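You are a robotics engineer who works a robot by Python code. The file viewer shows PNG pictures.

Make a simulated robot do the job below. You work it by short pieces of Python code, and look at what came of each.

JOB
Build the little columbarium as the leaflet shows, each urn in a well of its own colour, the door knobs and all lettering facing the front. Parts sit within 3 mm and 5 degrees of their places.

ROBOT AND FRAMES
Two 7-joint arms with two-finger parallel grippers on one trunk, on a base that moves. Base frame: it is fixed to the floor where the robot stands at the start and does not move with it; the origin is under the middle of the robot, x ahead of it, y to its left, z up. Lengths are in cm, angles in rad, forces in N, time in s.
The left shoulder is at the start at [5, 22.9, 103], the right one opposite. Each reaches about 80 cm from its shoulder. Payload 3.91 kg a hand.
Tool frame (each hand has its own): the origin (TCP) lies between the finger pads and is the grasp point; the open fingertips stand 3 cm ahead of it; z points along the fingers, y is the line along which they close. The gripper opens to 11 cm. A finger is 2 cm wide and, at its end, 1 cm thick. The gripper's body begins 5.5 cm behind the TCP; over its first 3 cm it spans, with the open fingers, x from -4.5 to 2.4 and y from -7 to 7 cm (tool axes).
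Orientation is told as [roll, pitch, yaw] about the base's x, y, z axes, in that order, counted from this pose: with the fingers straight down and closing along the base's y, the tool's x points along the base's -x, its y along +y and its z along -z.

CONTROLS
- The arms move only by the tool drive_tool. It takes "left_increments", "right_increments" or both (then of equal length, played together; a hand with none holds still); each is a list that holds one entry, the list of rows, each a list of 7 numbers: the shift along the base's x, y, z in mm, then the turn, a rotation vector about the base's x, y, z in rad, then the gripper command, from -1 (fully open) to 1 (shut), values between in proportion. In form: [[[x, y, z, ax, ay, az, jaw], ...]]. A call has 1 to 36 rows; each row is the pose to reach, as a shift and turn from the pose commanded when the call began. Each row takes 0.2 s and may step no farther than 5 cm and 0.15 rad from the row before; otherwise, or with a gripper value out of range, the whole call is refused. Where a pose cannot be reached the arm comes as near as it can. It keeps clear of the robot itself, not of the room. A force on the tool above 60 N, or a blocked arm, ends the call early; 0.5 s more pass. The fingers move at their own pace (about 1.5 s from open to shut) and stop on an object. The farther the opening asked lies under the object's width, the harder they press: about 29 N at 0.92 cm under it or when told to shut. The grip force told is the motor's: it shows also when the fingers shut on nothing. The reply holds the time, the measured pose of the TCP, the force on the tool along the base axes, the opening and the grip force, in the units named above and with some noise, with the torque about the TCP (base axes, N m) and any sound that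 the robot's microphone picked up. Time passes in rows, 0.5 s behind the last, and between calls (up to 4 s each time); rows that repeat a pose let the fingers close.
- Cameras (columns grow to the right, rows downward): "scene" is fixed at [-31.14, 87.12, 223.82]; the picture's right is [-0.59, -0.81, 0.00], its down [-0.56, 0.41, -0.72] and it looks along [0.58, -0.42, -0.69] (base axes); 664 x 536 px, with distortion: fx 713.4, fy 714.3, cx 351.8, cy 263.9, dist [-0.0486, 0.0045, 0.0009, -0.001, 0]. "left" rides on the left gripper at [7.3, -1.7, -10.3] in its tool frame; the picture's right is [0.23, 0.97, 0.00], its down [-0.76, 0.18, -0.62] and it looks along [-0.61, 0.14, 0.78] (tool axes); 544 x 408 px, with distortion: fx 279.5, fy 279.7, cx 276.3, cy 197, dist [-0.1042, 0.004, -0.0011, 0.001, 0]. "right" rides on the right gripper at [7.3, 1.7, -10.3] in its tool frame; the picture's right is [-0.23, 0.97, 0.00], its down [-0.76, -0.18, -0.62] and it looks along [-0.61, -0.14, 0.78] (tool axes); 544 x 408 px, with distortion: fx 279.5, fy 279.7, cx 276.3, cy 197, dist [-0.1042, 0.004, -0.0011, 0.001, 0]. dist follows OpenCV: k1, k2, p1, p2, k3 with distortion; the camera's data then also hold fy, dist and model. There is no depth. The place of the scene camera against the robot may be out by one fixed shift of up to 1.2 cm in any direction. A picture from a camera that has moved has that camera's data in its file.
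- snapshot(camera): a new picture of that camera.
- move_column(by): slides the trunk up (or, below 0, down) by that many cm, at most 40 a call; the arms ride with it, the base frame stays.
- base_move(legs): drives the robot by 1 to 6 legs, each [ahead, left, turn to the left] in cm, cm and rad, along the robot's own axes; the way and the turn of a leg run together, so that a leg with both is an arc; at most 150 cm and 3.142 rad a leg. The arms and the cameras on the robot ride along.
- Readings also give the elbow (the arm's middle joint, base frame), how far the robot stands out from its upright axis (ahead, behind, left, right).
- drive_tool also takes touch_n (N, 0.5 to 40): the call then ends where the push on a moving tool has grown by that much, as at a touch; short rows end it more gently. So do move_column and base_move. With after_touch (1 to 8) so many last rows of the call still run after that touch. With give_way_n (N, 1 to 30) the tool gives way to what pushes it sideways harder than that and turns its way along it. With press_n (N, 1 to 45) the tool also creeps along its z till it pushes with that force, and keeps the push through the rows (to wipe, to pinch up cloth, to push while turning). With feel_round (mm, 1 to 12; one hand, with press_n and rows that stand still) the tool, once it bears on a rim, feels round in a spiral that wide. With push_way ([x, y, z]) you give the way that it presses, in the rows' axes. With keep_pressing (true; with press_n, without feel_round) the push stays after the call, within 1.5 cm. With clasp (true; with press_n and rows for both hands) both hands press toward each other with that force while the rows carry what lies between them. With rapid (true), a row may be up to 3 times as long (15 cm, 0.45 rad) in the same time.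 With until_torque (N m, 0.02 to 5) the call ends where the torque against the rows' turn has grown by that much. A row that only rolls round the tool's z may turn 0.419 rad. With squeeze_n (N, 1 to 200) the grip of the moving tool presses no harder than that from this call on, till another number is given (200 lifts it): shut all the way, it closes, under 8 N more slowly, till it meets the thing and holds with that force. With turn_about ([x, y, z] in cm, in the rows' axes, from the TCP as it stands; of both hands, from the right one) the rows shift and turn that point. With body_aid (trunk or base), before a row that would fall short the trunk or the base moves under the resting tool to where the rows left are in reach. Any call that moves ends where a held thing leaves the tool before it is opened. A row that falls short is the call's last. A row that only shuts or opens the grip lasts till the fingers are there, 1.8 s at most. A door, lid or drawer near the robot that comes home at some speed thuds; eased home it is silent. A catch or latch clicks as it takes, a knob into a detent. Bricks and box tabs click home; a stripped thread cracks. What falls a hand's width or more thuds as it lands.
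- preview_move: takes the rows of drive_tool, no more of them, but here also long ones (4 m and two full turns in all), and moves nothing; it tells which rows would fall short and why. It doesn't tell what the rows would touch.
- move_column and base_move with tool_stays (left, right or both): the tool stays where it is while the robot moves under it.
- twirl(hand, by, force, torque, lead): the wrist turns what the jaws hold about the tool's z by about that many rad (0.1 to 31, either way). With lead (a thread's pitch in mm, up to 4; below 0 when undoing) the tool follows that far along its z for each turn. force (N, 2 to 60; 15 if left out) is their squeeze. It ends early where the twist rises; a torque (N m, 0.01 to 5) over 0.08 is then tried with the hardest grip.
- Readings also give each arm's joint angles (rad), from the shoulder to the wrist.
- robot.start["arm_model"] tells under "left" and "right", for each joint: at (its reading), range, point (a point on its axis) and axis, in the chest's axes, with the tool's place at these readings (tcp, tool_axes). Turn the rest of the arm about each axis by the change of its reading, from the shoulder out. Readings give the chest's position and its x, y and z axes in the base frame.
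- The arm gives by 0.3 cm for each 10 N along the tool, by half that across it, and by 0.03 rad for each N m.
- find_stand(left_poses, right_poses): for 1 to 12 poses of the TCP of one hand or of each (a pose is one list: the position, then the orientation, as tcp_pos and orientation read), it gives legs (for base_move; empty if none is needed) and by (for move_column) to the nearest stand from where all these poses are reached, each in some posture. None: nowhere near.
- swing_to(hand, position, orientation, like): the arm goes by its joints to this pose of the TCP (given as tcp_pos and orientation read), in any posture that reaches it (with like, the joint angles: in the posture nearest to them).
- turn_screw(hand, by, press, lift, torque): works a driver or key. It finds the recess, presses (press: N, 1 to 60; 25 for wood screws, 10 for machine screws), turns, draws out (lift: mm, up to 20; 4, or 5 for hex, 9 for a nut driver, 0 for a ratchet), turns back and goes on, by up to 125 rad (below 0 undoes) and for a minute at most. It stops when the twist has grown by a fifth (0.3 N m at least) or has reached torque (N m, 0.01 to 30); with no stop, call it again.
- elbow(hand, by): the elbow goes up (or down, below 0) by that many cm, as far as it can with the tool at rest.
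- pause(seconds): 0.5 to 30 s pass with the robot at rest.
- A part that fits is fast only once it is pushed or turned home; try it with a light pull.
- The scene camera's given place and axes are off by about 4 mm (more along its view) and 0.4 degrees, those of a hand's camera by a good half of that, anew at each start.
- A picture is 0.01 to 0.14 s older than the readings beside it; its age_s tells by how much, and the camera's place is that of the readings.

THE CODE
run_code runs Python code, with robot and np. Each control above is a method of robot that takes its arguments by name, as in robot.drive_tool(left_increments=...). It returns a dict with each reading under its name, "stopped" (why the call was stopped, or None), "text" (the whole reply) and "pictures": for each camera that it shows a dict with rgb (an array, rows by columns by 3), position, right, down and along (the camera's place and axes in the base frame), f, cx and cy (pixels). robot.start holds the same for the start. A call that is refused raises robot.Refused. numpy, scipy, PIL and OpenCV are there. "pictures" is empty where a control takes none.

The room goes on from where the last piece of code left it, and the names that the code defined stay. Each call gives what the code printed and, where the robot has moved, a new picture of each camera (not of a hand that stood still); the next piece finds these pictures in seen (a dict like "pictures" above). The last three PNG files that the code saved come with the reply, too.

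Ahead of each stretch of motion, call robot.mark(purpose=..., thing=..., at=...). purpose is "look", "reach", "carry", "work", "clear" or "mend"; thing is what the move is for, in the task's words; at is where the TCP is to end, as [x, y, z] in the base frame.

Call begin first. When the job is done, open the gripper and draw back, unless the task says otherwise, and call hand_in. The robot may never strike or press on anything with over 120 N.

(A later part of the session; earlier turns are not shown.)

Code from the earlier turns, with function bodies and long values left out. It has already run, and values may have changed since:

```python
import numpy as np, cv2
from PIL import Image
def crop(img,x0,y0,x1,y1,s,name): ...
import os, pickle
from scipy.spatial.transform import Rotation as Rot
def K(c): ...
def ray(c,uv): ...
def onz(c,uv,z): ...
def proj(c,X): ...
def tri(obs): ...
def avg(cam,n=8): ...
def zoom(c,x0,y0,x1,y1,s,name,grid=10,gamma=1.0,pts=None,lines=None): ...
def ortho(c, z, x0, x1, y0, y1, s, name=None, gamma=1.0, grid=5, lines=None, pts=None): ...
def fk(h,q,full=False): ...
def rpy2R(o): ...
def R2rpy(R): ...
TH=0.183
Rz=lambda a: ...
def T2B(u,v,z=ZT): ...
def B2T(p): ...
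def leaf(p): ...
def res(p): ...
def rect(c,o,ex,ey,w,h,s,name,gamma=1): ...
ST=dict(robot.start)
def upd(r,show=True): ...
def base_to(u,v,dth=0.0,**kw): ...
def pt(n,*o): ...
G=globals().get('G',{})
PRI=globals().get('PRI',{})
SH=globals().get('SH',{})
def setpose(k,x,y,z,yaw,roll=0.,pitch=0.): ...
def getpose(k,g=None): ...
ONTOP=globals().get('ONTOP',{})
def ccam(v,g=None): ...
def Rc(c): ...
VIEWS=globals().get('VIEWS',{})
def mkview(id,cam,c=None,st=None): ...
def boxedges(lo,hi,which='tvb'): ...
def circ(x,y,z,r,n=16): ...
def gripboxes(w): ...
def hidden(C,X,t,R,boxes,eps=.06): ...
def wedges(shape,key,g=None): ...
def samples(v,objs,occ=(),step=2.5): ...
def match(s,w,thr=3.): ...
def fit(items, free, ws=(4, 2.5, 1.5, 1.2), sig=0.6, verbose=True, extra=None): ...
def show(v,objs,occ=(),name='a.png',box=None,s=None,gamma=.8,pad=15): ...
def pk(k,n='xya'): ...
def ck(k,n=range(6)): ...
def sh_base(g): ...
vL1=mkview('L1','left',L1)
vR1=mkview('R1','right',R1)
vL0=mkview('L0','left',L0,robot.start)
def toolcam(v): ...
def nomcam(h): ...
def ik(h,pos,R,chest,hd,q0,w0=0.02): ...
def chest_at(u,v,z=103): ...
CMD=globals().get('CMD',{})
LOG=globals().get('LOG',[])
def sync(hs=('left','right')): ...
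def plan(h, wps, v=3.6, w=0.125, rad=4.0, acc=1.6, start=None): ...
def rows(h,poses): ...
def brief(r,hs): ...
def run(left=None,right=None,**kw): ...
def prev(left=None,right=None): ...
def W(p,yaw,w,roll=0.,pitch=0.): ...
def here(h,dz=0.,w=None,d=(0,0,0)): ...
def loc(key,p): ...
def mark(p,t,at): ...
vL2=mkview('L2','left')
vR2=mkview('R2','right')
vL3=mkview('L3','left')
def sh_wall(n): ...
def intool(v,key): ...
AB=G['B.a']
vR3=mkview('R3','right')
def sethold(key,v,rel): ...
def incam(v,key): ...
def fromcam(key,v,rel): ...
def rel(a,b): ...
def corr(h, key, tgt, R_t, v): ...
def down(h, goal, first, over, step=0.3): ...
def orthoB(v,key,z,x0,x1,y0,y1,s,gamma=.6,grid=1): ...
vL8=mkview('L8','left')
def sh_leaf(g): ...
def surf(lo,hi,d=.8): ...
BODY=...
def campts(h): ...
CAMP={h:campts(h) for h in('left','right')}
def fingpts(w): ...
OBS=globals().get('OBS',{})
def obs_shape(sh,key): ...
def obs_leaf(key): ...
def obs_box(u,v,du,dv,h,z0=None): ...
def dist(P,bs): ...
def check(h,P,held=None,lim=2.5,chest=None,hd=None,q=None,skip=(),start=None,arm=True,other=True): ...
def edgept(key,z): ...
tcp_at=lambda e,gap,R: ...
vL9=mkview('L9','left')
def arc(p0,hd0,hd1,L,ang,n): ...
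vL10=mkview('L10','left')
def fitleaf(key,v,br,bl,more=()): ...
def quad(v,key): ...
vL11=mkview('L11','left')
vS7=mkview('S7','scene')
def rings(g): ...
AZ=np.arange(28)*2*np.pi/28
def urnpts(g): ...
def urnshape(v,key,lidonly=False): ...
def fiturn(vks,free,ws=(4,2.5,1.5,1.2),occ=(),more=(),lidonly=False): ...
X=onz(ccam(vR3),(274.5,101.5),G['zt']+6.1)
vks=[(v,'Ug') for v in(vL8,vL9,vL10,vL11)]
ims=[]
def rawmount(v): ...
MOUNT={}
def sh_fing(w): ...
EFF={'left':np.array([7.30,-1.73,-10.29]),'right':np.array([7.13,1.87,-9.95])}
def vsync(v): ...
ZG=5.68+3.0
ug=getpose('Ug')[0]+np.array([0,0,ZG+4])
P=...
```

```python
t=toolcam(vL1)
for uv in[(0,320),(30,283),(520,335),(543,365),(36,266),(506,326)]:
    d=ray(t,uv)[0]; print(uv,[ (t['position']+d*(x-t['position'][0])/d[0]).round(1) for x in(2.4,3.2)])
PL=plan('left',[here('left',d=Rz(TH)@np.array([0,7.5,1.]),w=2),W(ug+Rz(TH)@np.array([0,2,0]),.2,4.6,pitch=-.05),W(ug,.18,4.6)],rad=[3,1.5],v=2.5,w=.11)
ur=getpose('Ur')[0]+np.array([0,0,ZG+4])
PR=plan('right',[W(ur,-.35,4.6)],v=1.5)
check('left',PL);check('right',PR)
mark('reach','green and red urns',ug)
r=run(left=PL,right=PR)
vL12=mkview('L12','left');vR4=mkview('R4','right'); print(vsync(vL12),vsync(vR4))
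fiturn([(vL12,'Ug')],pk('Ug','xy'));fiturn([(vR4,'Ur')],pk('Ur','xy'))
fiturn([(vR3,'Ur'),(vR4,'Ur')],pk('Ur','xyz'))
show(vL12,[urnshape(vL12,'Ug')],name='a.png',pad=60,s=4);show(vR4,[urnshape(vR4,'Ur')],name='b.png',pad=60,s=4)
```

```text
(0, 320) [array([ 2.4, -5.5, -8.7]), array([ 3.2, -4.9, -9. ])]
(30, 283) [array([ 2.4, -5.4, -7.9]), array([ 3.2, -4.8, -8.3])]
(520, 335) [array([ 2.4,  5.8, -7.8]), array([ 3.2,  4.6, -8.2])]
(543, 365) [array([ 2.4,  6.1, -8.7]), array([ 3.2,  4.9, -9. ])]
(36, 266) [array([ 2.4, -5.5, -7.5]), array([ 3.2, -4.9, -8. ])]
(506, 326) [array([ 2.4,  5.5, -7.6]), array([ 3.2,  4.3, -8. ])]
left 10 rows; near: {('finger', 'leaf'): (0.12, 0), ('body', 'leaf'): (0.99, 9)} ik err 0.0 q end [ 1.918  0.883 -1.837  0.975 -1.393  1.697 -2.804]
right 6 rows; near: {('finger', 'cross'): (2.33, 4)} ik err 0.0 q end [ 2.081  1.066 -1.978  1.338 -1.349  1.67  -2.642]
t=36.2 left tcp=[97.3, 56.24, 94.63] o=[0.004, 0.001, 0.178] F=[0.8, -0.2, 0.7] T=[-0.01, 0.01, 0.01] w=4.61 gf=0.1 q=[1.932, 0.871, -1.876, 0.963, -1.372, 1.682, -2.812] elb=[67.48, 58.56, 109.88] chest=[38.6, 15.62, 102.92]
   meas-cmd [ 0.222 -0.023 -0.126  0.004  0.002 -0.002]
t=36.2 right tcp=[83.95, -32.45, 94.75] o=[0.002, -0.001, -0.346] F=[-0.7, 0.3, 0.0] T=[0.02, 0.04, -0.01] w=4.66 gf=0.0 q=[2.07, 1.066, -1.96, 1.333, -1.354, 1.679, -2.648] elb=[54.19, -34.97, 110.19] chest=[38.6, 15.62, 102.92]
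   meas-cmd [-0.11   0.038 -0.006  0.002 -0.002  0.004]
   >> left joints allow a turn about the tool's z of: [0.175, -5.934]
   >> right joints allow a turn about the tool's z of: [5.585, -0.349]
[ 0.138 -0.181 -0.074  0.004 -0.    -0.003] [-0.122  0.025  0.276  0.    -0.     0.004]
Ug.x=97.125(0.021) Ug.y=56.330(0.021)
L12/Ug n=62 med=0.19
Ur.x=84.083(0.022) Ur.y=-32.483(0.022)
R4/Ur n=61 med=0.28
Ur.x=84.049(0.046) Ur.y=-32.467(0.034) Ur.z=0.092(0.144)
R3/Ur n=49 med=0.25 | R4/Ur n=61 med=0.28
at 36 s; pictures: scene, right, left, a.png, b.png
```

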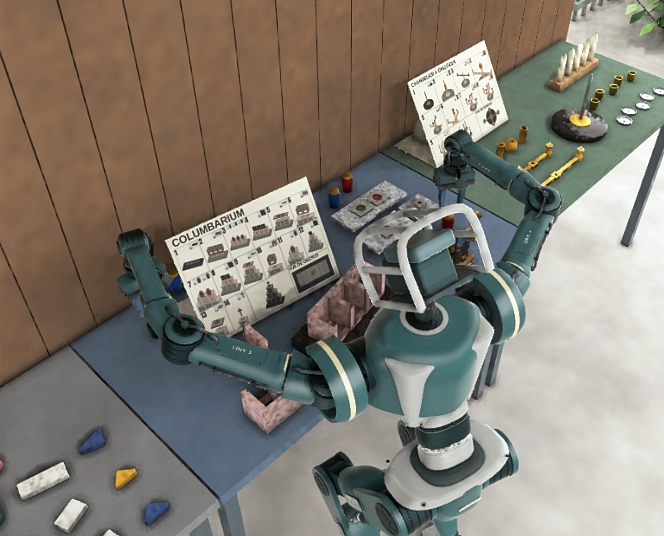

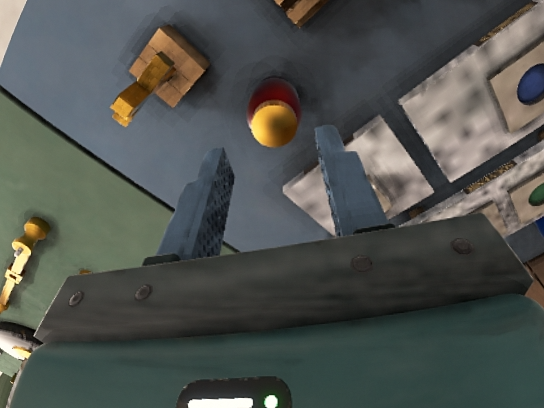

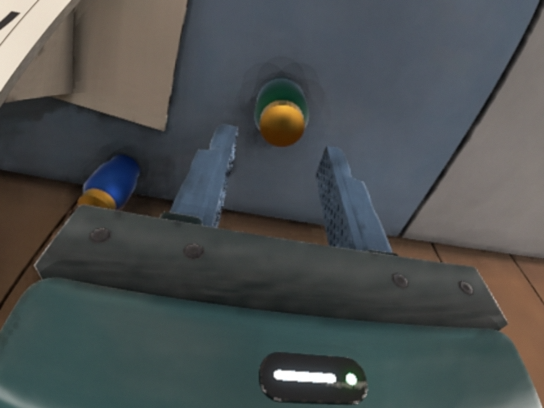

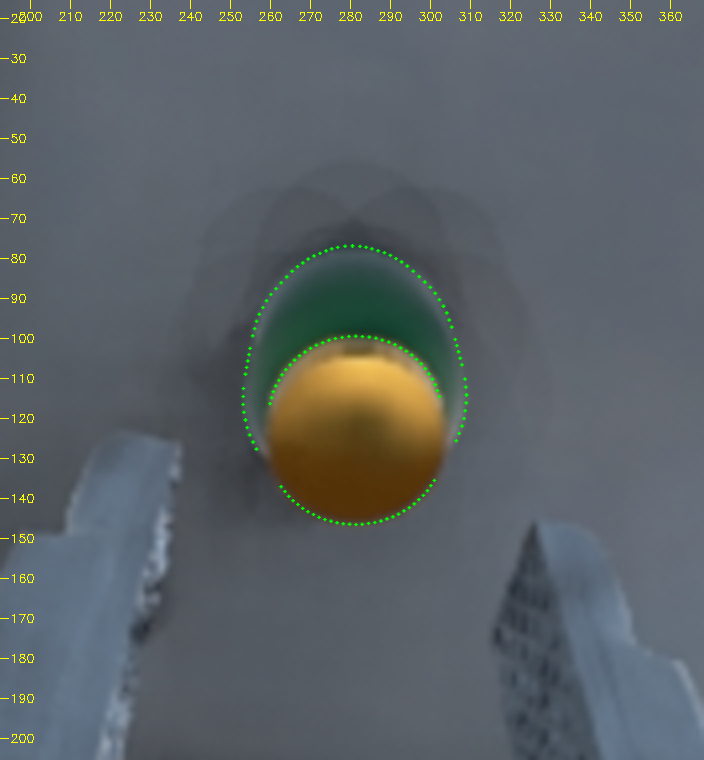

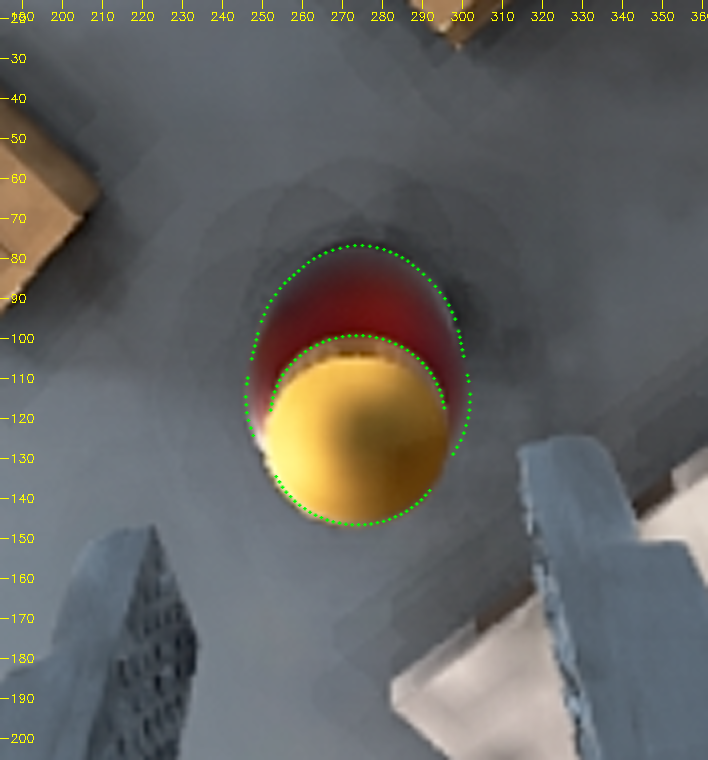

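```python
def updmount():
    for h in('left','right'):
        vs=[v for v in VIEWS.values() if v['cam']==h and 'raw' in v]; MOUNT[h]=(np.mean([v['raw'][0] for v in vs],0),Rot.from_matrix([v['raw'][1] for v in vs]).mean().as_matrix())
for v in VIEWS.values():
    if v['cam']!='scene' and v['id'] not in('L11','L12','R3','R4'): v['raw']=rawmount(v)
for v,i in((vL12,-1),(vR4,-1)):
    r_=LOG[i][0]; h=v['cam']; v['tcp']=np.array(r_[h+'_tcp_pos']); v['Rt']=rpy2R(r_[h+'_orientation']); v['raw']=rawmount(v); CMD[h]=LOG[i][1][h].copy()
NV={'left':12,'right':4,'scene':7}
def fsync(v,K=.65):
    h=v['cam']; updmount(); M,RM=MOUNT[h]; d=np.array([G[f'{h}.{i}'] for i in range(3)])@RM
    R_cam=v['R0'].T@RM; Rt=Rot.from_matrix([R_cam,v['Rt']]).mean().as_matrix()
    pm=((v['position']-Rt@M)+v['tcp'])/2+Rt@(M+d-EFF[h]); p=CMD[h][:3]+K*(pm-CMD[h][:3])
    o=R2rpy(Rt); o[2]+=2*np.pi*np.round((CMD[h][5]-o[2])/(2*np.pi)); dd=np.r_[p,o]-CMD[h]; CMD[h]=np.r_[p,o]; v['tcp']=p; v['Rt']=Rt
    for i in range(6): G[f"{v['id']}.{i}"]=0.
    e=v['R0']@(p+Rt@EFF[h]-ccam(v)['position'])
    for i in range(3): G[f"{v['id']}.{i}"]=float(e[i]); PRI[f"{v['id']}.{i}"]=(float(e[i]),.08)
    return dd
def rsync(v):
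    h=v['cam']; p=ccam(v)['position']-v['Rt']@EFF[h]; d=p-CMD[h][:3]; CMD[h][:3]=p; v['tcp']=p; return d
def look(h,K=.65):
    NV[h]+=1; v=mkview(h[0].upper()+str(NV[h]),h)
    if h!='scene': v['raw']=rawmount(v); print(v['id'],'sync',fsync(v,K))
    return v
print(fsync(vL12),fsync(vR4)); G['Ur.z']=0
fiturn([(vL12,'Ug')],pk('Ug','xy'));fiturn([(vR4,'Ur')],pk('Ur','xy'))
def grab(h,key,yaw):
    P=plan(h,[W(getpose(key)[0]+np.array([0,0,ZG]),yaw,4.2)],v=1.5); return P
PL=grab('left','Ug',.18);PR=grab('right','Ur',-.35); n=max(len(PL),len(PR))
pad=lambda P,n:np.r_[P,np.repeat(P[-1:],n-len(P),0)]
shut=lambda P,w:np.r_[P,[np.r_[P[-1][:6],w]]]
mark('reach','green and red urns',PL[-1])
r=run(left=shut(pad(PL,n),1.5),right=shut(pad(PR,n),1.5),squeeze_n=20)
vL=look('left');vR=look('right')
zoom(vL,200,80,360,220,6,'a.png',gamma=.8);zoom(vR,200,80,360,220,6,'b.png',gamma=.8)
```

```text
[ 0.09  -0.108 -0.011  0.004  0.    -0.002] [-0.093  0.004  0.169  0.001 -0.001  0.004]
Ug.x=97.107(0.020) Ug.y=56.412(0.021)
L12/Ug n=62 med=0.12
Ur.x=84.071(0.022) Ur.y=-32.489(0.022)
R4/Ur n=61 med=0.27
t=38.4 left tcp=[97.21, 56.54, 90.76] o=[0.0, 0.003, 0.179] F=[-0.1, 0.0, 0.3] T=[0.0, 0.0, 0.04] w=2.78 gf=18.8 q=[1.862, 0.901, -1.878, 1.0, -1.379, 1.609, -2.805] elb=[67.2, 59.23, 108.19] chest=[38.6, 15.62, 102.92]
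   meas-cmd [ 0.103  0.128  0.004 -0.001  0.003 -0.001]
t=38.4 right tcp=[84.25, -32.53, 90.62] o=[0.002, 0.0, -0.351] F=[0.6, 0.2, 0.8] T=[-0.01, -0.01, -0.03] w=2.79 gf=19.1 q=[1.99, 1.087, -1.969, 1.367, -1.379, 1.587, -2.632] elb=[54.32, -35.53, 108.38] chest=[38.6, 15.62, 102.92]
   meas-cmd [ 0.179 -0.041 -0.136  0.002 -0.001 -0.001]
   >> left joints allow a turn about the tool's z of: [0.175, -5.76]
   >> right joints allow a turn about the tool's z of: [5.585, -0.349]
L13 sync [ 0.004  0.019  0.048  0.     0.003 -0.001]
R5 sync [ 0.09  -0.08   0.043  0.002  0.    -0.001]
at 38 s; pictures: scene, right, left, a.png, b.png
```

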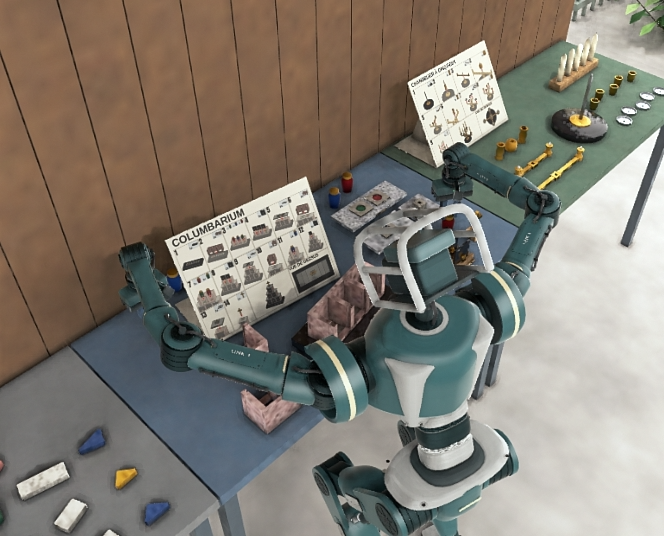

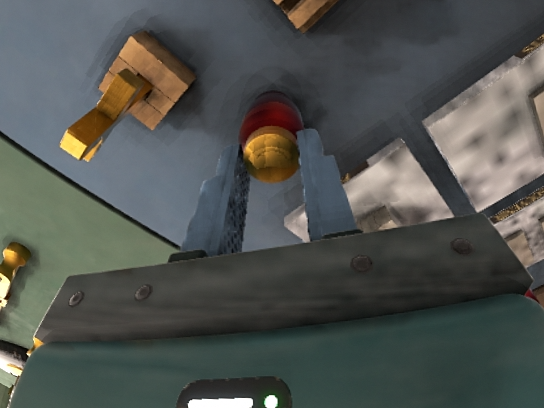

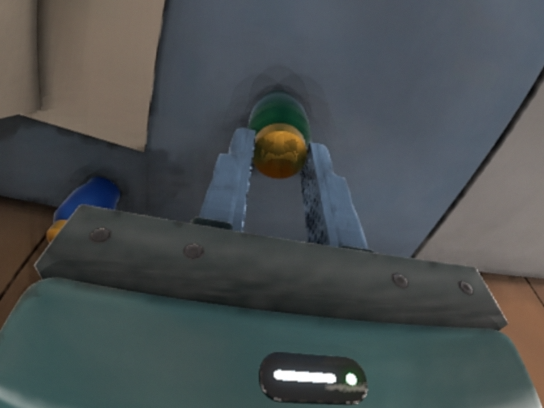

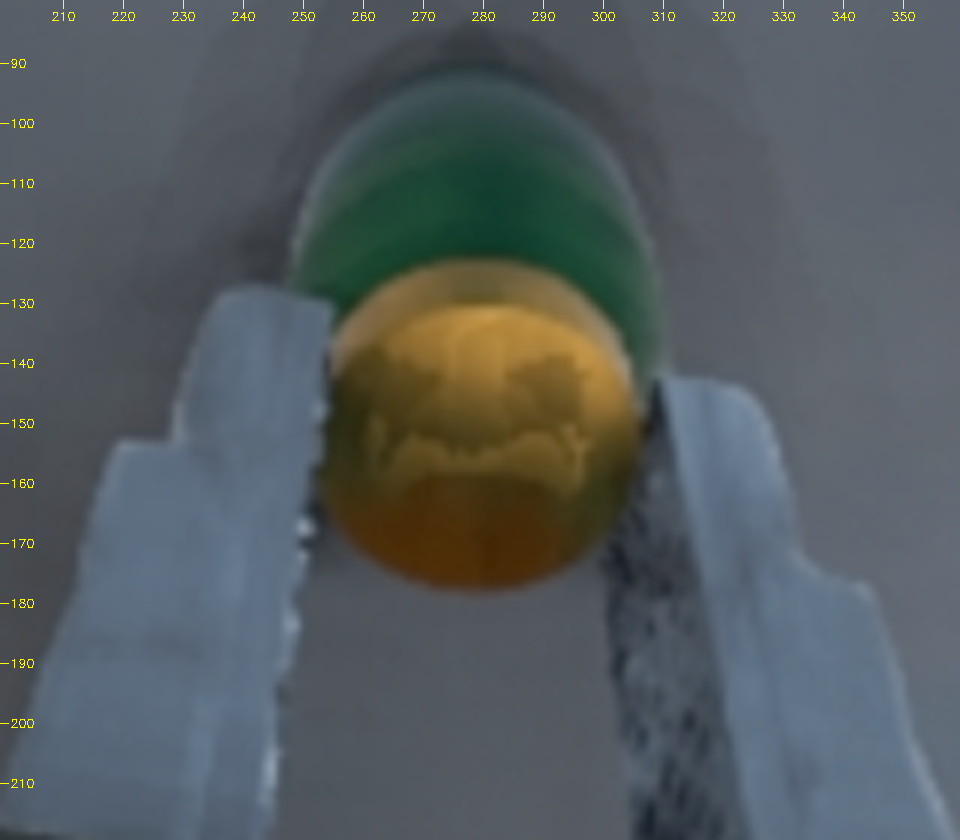

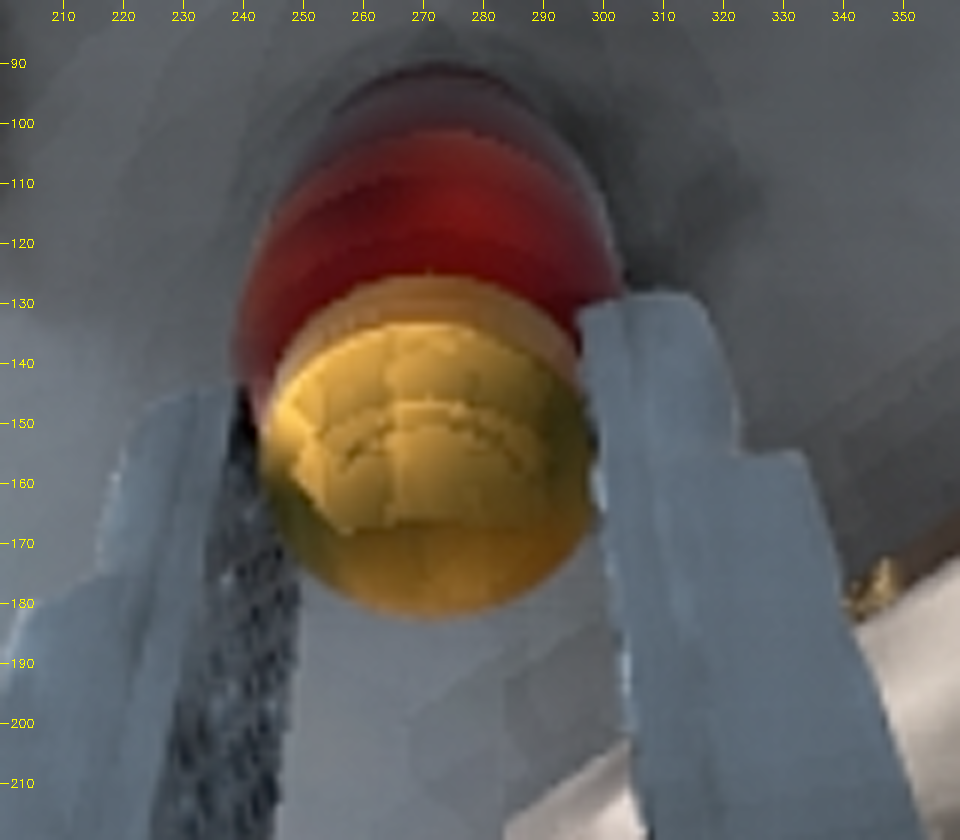

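```python
fiturn([(vL,'Ug')],pk('Ug','xy'));fiturn([(vR,'Ur')],pk('Ur','xy'))
HELD={'left':intool(vL,'Ug'),'right':intool(vR,'Ur')}; print(HELD['left'][0],HELD['right'][0])
for k in('green','redN'): OBS.pop(k)
G['bh']=2.72;G['padh']=.6
def urnheld(h): return urnpts(G)@HELD[h][1].T+HELD[h][0]
def tcpfor(h,p,yaw): return np.array(p)-rpy2R([0,0,yaw])@HELD[h][0]
def welltop(i): return loc('B',(0,i*G['pitch'],3.35))
hov=tcpfor('left',welltop(-1)+np.array([0,0,1.0]),AB); zt_=hov[2]+9.6
PL=plan('left',[W(T2B(45,43.5,97),.18,1.5),W(T2B(30,43,zt_),.25,1.5),W(T2B(17,22,zt_+.5),.33,1.5),W(np.r_[hov[:2],zt_],AB,1.5),W(hov,AB,1.5)],rad=[3,7,8,2.0],v=3.6)
PR=plan('right',[here('right',dz=12.5),W(T2B(13,-29,zt_),-.1,1.5)],rad=[4],v=2)
check('left',PL,held=urnheld('left'),other=False);check('right',PR,held=urnheld('right'),other=False); prev(left=PL,right=PR)
```

```text
Ug.x=96.945(0.016) Ug.y=56.409(0.022)
L13/Ug n=66 med=0.27
Ur.x=84.120(0.016) Ur.y=-32.567(0.020)
R5/Ur n=67 med=0.29
[0.139 0.007 8.729] [ 0.037 -0.032  8.723]
left 25 rows; near: {('body', 'leaf'): (1.15, 0), ('held', 'table'): (0.33, 0), ('held', 'w3'): (0.88, 22), ('finger', 'w3'): (1.18, 24), ('held', 'base'): (1.14, 24)} ik err 0.0 q end [ 2.153  0.062 -1.831  1.634 -0.99   1.353 -1.268]
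right 16 rows; near: {('held', 'table'): (0.2, 0)} ik err 0.0 q end [ 2.294  1.052 -1.817  1.765 -1.144  1.88  -2.39 ]
25 rows: every row is in reach
at 38 s; pictures: scene
```

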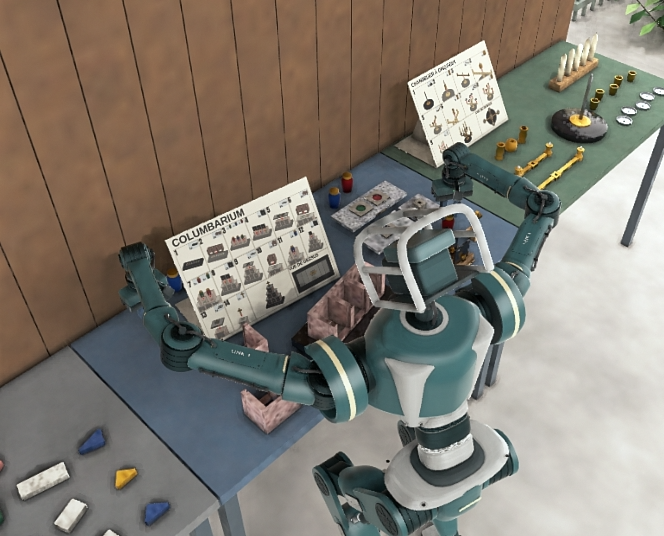

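```python
PL=plan('left',[W(T2B(45,43.5,97),.18,1.5),W(T2B(30,43,zt_),.25,1.5),W(T2B(17,22,zt_+.5),.33,1.5),W(np.r_[hov[:2],zt_-.5],AB,1.5)],rad=[3,7,8],v=3.6)
mark('carry','green urn',PL[-1])
r=run(left=PL,right=PR)
vL=look('left');vR=look('right')
setpose('T1',*loc('B',(-.245,.04,2.85)),AB)
fit([(vL,[('w3','T1'),('base','B')])],ck(vL['id']),ws=(4,2.5,1.5)); print([round(G[k],3) for k in ck(vL['id'])])
show(vL,[('w3','T1'),('base','B')],name='a.png',box=(100,0,544,250),s=3)
zoom(vR,130,0,480,200,3.8,'b.png',gamma=.7)
```

```text
t=43.3 left tcp=[74.96, 6.48, 104.06] o=[-0.004, -0.003, 0.364] F=[1.1, -0.3, 0.2] T=[0.04, 0.01, -0.01] w=2.78 gf=18.5 q=[2.238, 0.072, -1.7, 1.491, -0.904, 1.559, -1.323] elb=[69.53, 36.28, 121.57] chest=[38.55, 15.68, 102.93]
   meas-cmd [-0.053  0.045 -0.194 -0.003 -0.004  0.004]
t=43.3 right tcp=[76.08, -18.7, 104.51] o=[-0.003, 0.005, -0.1] F=[0.2, 0.1, -1.5] T=[-0.02, 0.01, 0.01] w=2.79 gf=18.3 q=[2.306, 1.045, -1.841, 1.768, -1.14, 1.869, -2.389] elb=[52.19, -34.55, 113.96] chest=[38.55, 15.68, 102.93]
   meas-cmd [-0.08   0.15  -0.244 -0.002  0.005  0.   ]
   >> left joints allow a turn about the tool's z of: [1.745, -3.316]
   >> right joints allow a turn about the tool's z of: [5.585, -0.524]
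L14 sync [-0.064 -0.073 -0.092 -0.004 -0.002  0.003]
R6 sync [-0.032  0.115  0.002 -0.003  0.005  0.001]

L14/T1 n=718 med=0.28 | L14/B n=290 med=0.64
[-0.026, 0.051, -0.015, 0.0, -0.0, 0.001]
at 43 s; pictures: scene, right, left, a.png, b.png
```

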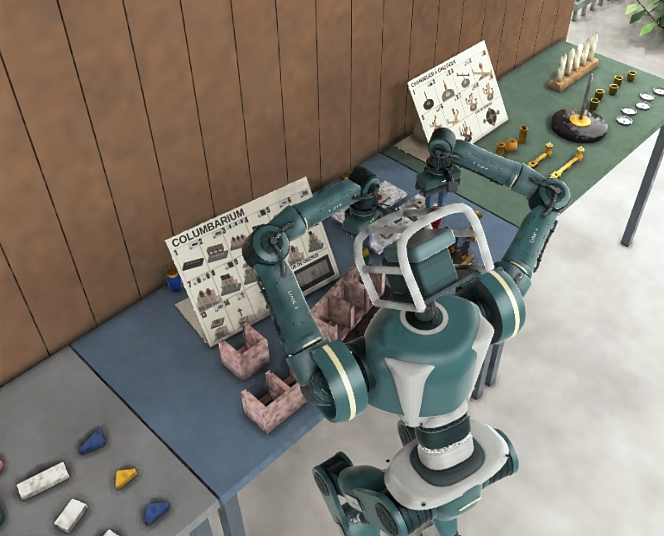

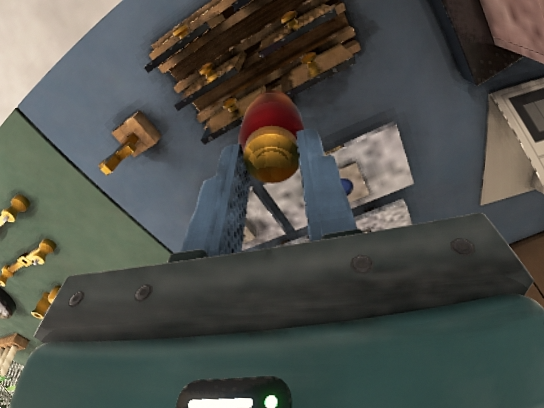

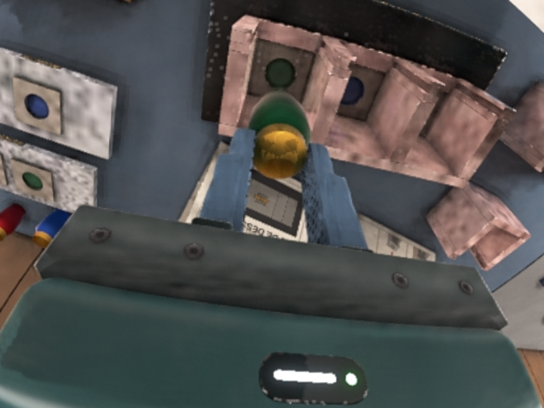

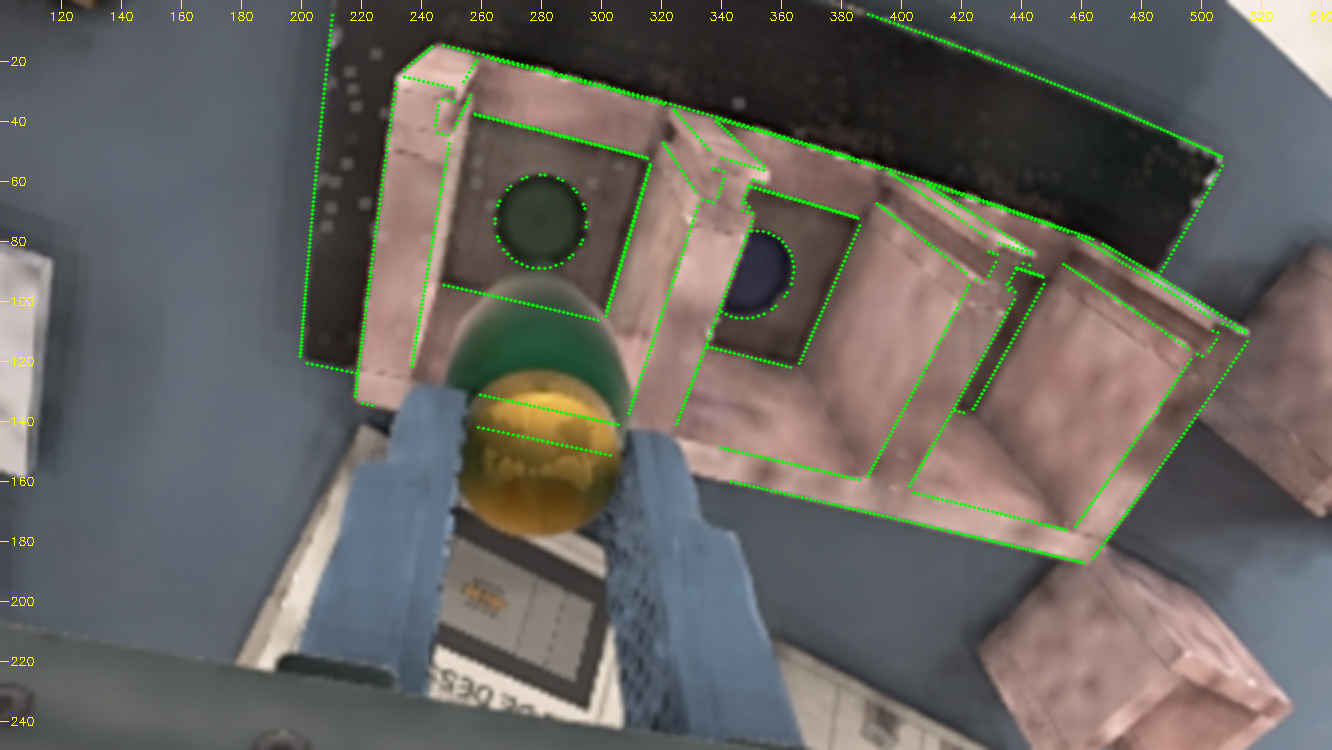

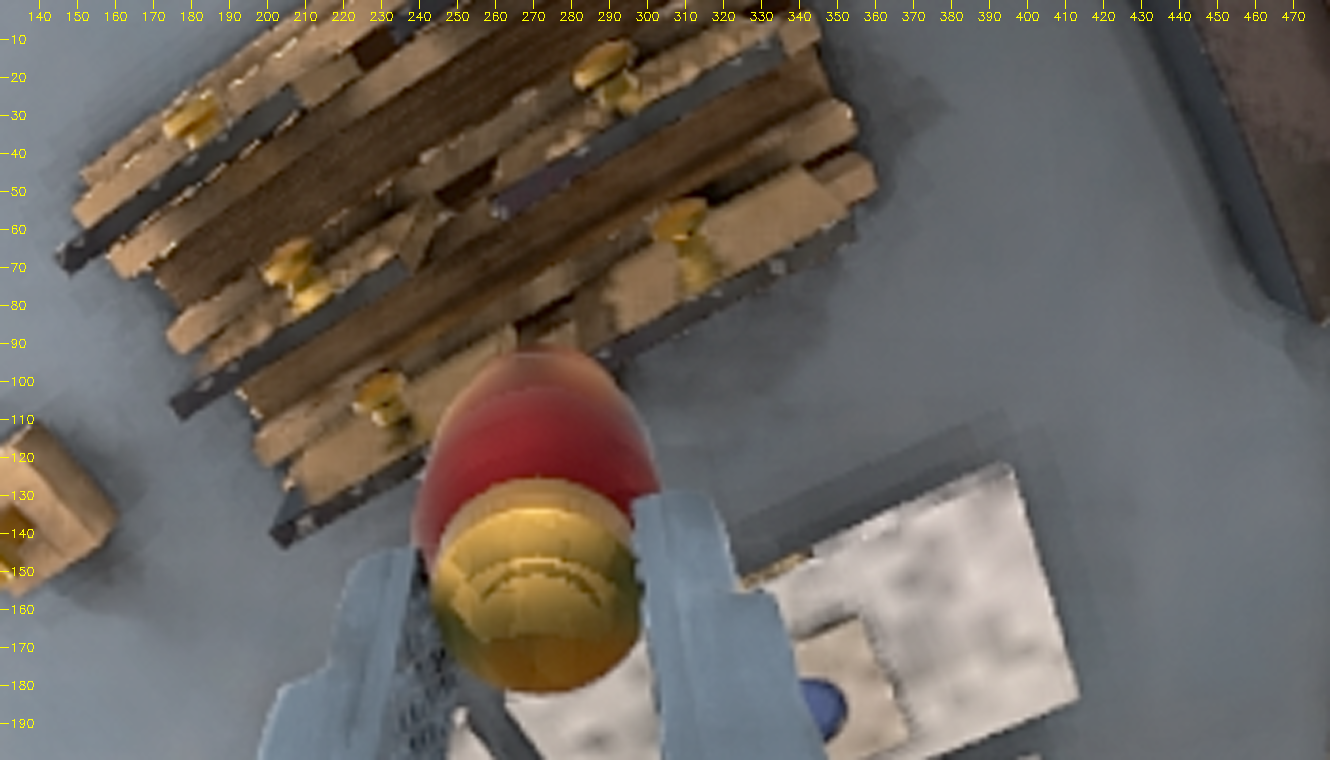

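```python
def lower(h,goal,first=1.0,over=.8,touch=4,step=.3,v=2.6):
    a=goal.copy(); a[2]+=first; b=a.copy(); b[2]=max(a[2],CMD[h][2]-1.0)
    run(**{h:plan(h,[b,a],rad=[.5],v=v,acc=1.4)})
    n=int(np.ceil((first+over)/step)); P=[here(h,dz=-(first+over)*i/n) for i in range(1,n+1)]
    z0=ST[h+'_tcp_pos'][2]; c0=CMD[h].copy(); r=run(**{h:P},touch_n=touch)
    dz=ST[h+'_tcp_pos'][2]-z0; print('went down',round(-dz,2),'of',first)
    if r['stopped']: CMD[h]=c0+np.r_[0,0,dz,0,0,0]
    return r
print(rsync(vL))
goal=W(tcpfor('left',loc('B',(0,-G['pitch'],2.9)),AB),AB,1.5)
mark('carry','green urn',goal)
lower('left',goal,first=1.1)
vL=look('left')
fit([(vL,[('w3','T1')])],ck(vL['id']),ws=(4,2.5,1.5)); rsync(vL)
sethold('Ug1',vL,HELD['left']); print(rel('Ug1','B'))
show(vL,[('w3','T1'),('base','B'),urnshape(vL,'Ug1')],name='a.png',box=(160,0,420,240),s=4,gamma=.6)
```

```text
[ 0.014 -0.061 -0.098]
t=44.8 left tcp=[75.19, 6.64, 95.04] o=[-0.004, -0.001, 0.364] F=[0.2, -0.6, -1.6] T=[0.02, -0.01, -0.01] w=2.78 gf=18.5 q=[2.122, 0.077, -1.808, 1.644, -1.026, 1.368, -1.25] elb=[72.27, 36.31, 118.84] chest=[38.55, 15.68, 102.91]
   meas-cmd [ 0.177  0.205  0.236 -0.003 -0.002  0.004]
   >> left joints allow a turn about the tool's z of: [1.745, -3.665]
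t=46.2 left tcp=[75.08, 6.71, 94.06] o=[-0.004, -0.001, 0.364] F=[0.0, -0.2, 0.5] T=[0.07, -0.04, 0.0] w=2.78 gf=18.5 q=[2.11, 0.077, -1.815, 1.653, -1.04, 1.354, -1.244] elb=[72.38, 36.06, 118.46] chest=[38.54, 15.68, 102.9]
   meas-cmd [ 0.067  0.275  1.156 -0.003 -0.002  0.004]
STOPPED: stopped in row 4 (left hand): the force on the tool changed by as much as was asked; the commanded pose now lies on the row's line, as far along as the tool got
   >> left joints allow a turn about the tool's z of: [1.745, -3.84]
   >> stopped in row 4 (left hand): the force on the tool changed by as much as was asked; the commanded pose now lies on the row's line, as far along as the tool got
went down 0.98 of 1.1
L15 sync [ 0.002  0.033  0.285 -0.003 -0.     0.004]

L15/T1 n=863 med=0.39
(array([ 0.075, -7.47 ,  3.38 ]), array([-0.003, -0.004, -0.175]))
at 46 s; pictures: scene, left, a.png
```

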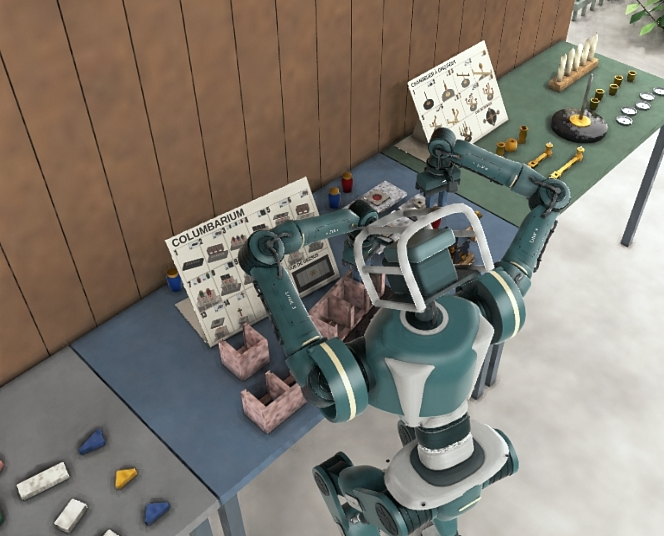

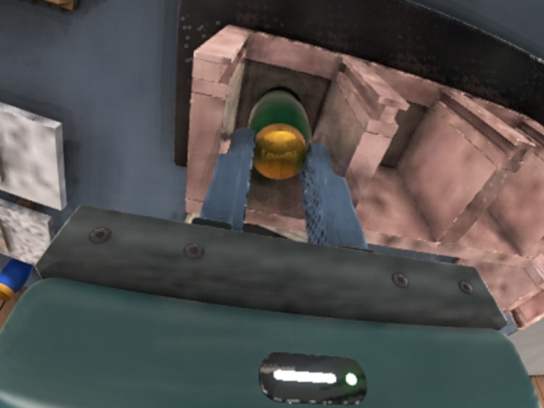

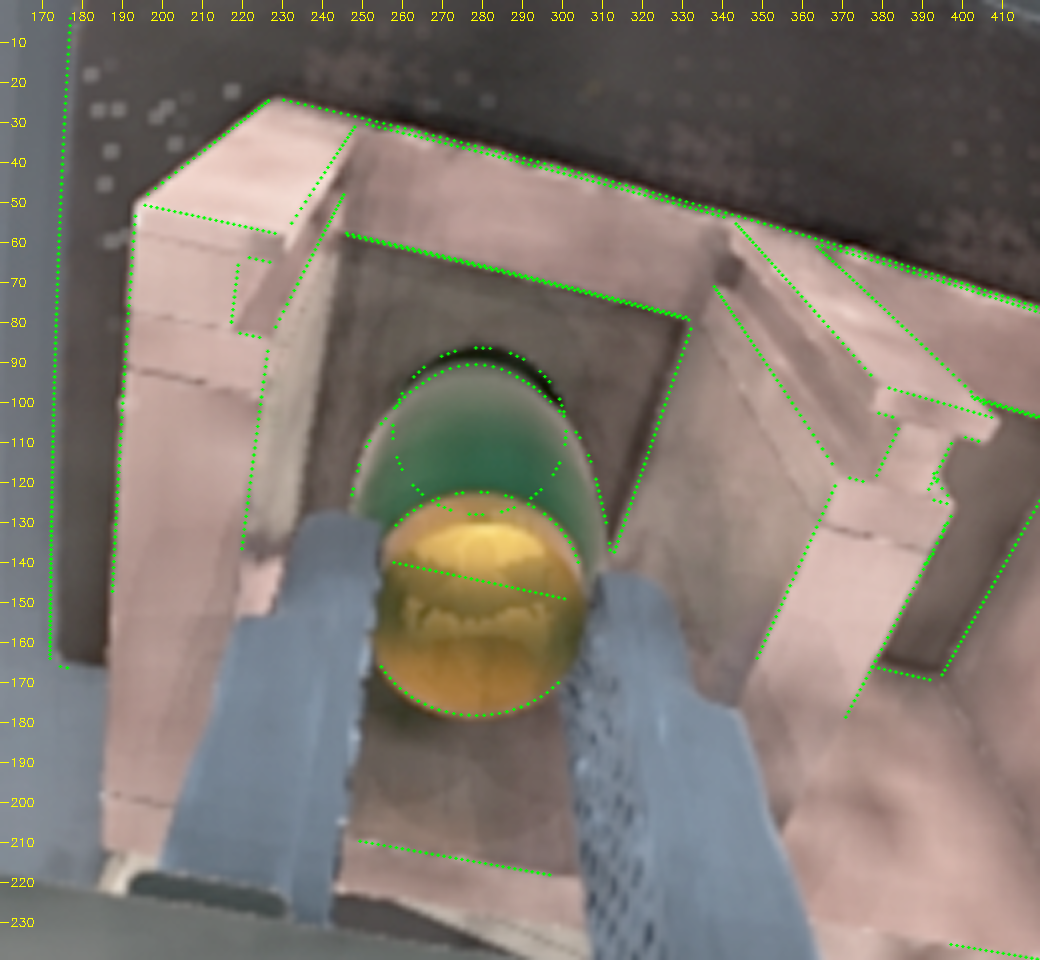

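```python
v0=vL
mark('clear','green urn',CMD['left'])
r=run(left=[here('left',w=3.5)])
vL=look('left')
fit([(vL,[('w3','T1')])],ck(vL['id']),ws=(4,2.5,1.5)); rsync(vL)
Image.fromarray(np.hstack([cv2.resize((255*(v['rgb'][70:190,225:335]/255.)**.6).astype(np.uint8),None,fx=6,fy=6,interpolation=cv2.INTER_CUBIC) for v in (v0,vL)])).save('a.png')
for v in (v0,vL):
    fiturn([(v,'Ug1')],pk('Ug1','xyz')); print(rel('Ug1','B')[0])
```

```text
t=46.7 left tcp=[75.13, 6.7, 94.06] o=[0.005, 0.004, 0.363] F=[0.0, -0.2, 0.1] T=[-0.03, 0.0, 0.01] w=3.49 gf=0.0 q=[2.107, 0.073, -1.815, 1.644, -1.033, 1.363, -1.25] elb=[72.39, 35.88, 118.51] chest=[38.55, 15.67, 102.91]
   meas-cmd [ 0.037  0.274 -0.125  0.006  0.007 -0.001]
   >> left joints allow a turn about the tool's z of: [1.745, -3.84]
L16 sync [-0.024  0.057  0.027  0.008  0.005 -0.001]

L16/T1 n=815 med=0.38
Ug1.x=74.956(0.036) Ug1.y=6.339(0.029) Ug1.z=85.553(0.082)
L15/Ug1 n=69 med=0.28
[ 0.052 -7.481  3.477]
Ug1.x=74.940(0.096) Ug1.y=6.186(0.085) Ug1.z=85.691(0.249)
L16/Ug1 n=22 med=0.44
[-0.017 -7.619  3.615]
at 47 s; pictures: scene, left, a.png
```

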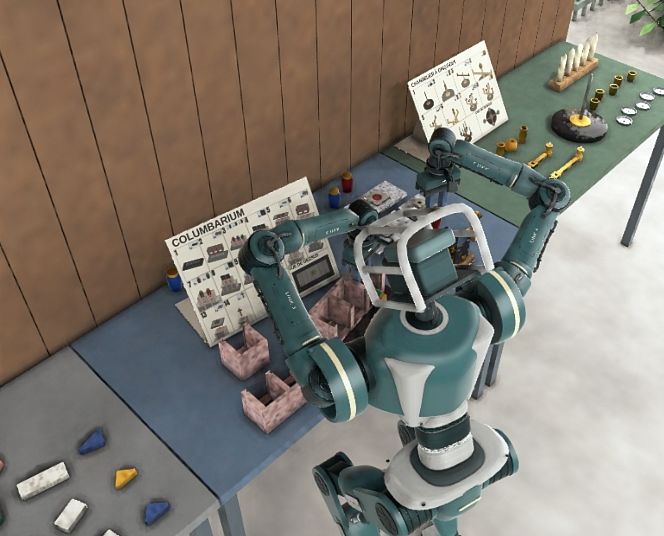

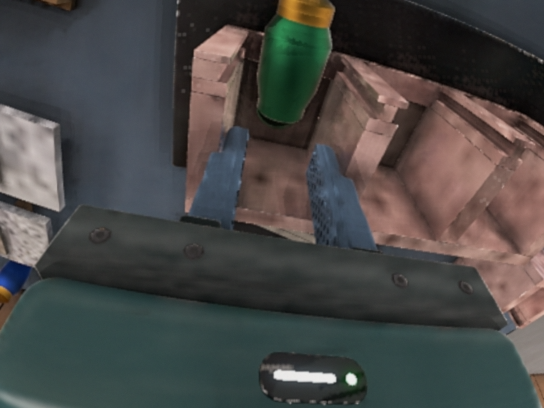

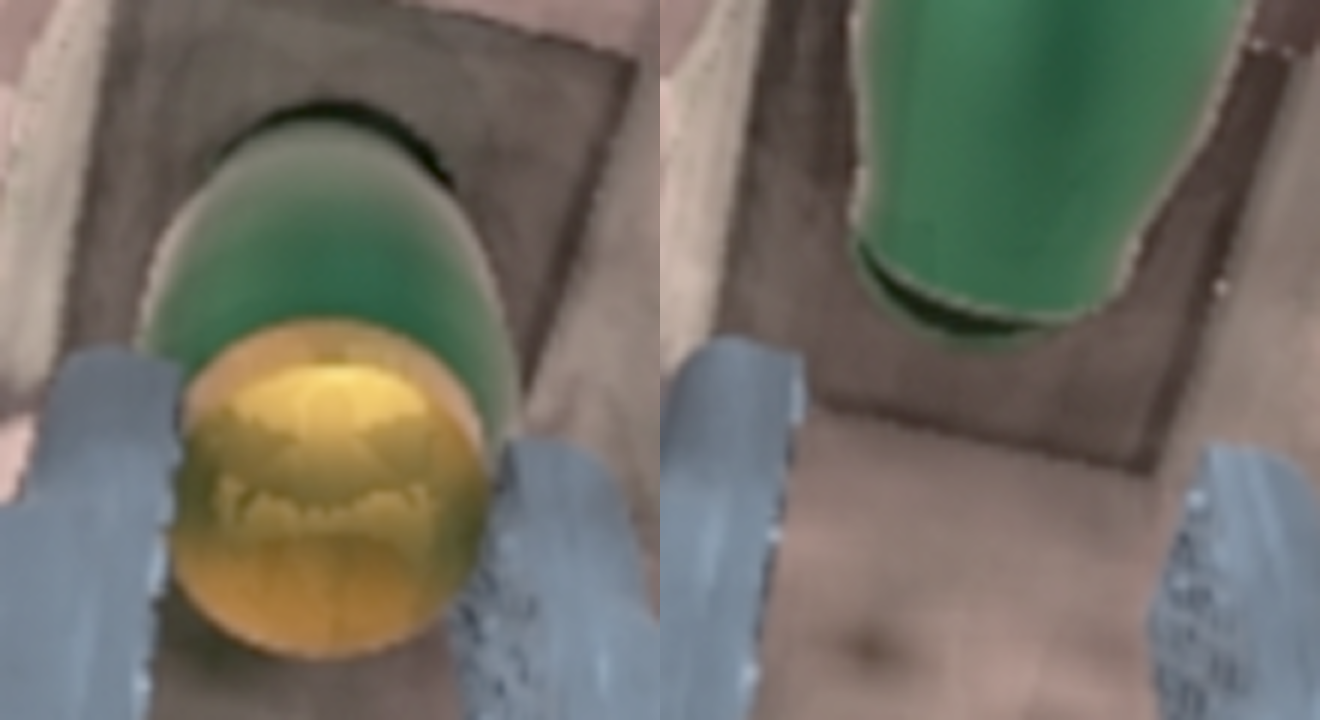

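```python
vL=look('left',K=0.); vS=look('scene')
zoom(vL,170,0,400,160,5.5,'a.png',gamma=.7); zoom(vS,300,250,440,380,8,'b.png',gamma=.7)
vR=look('right',K=0.); zoom(vR,0,0,544,300,2.4,'c.png',gamma=.7,grid=20)
```

```text
L17 sync [ 0.  0.  0.  0. -0.  0.]
R7 sync [ 0.  0.  0.  0. -0. -0.]
at 47 s; pictures: a.png, b.png, c.png
```

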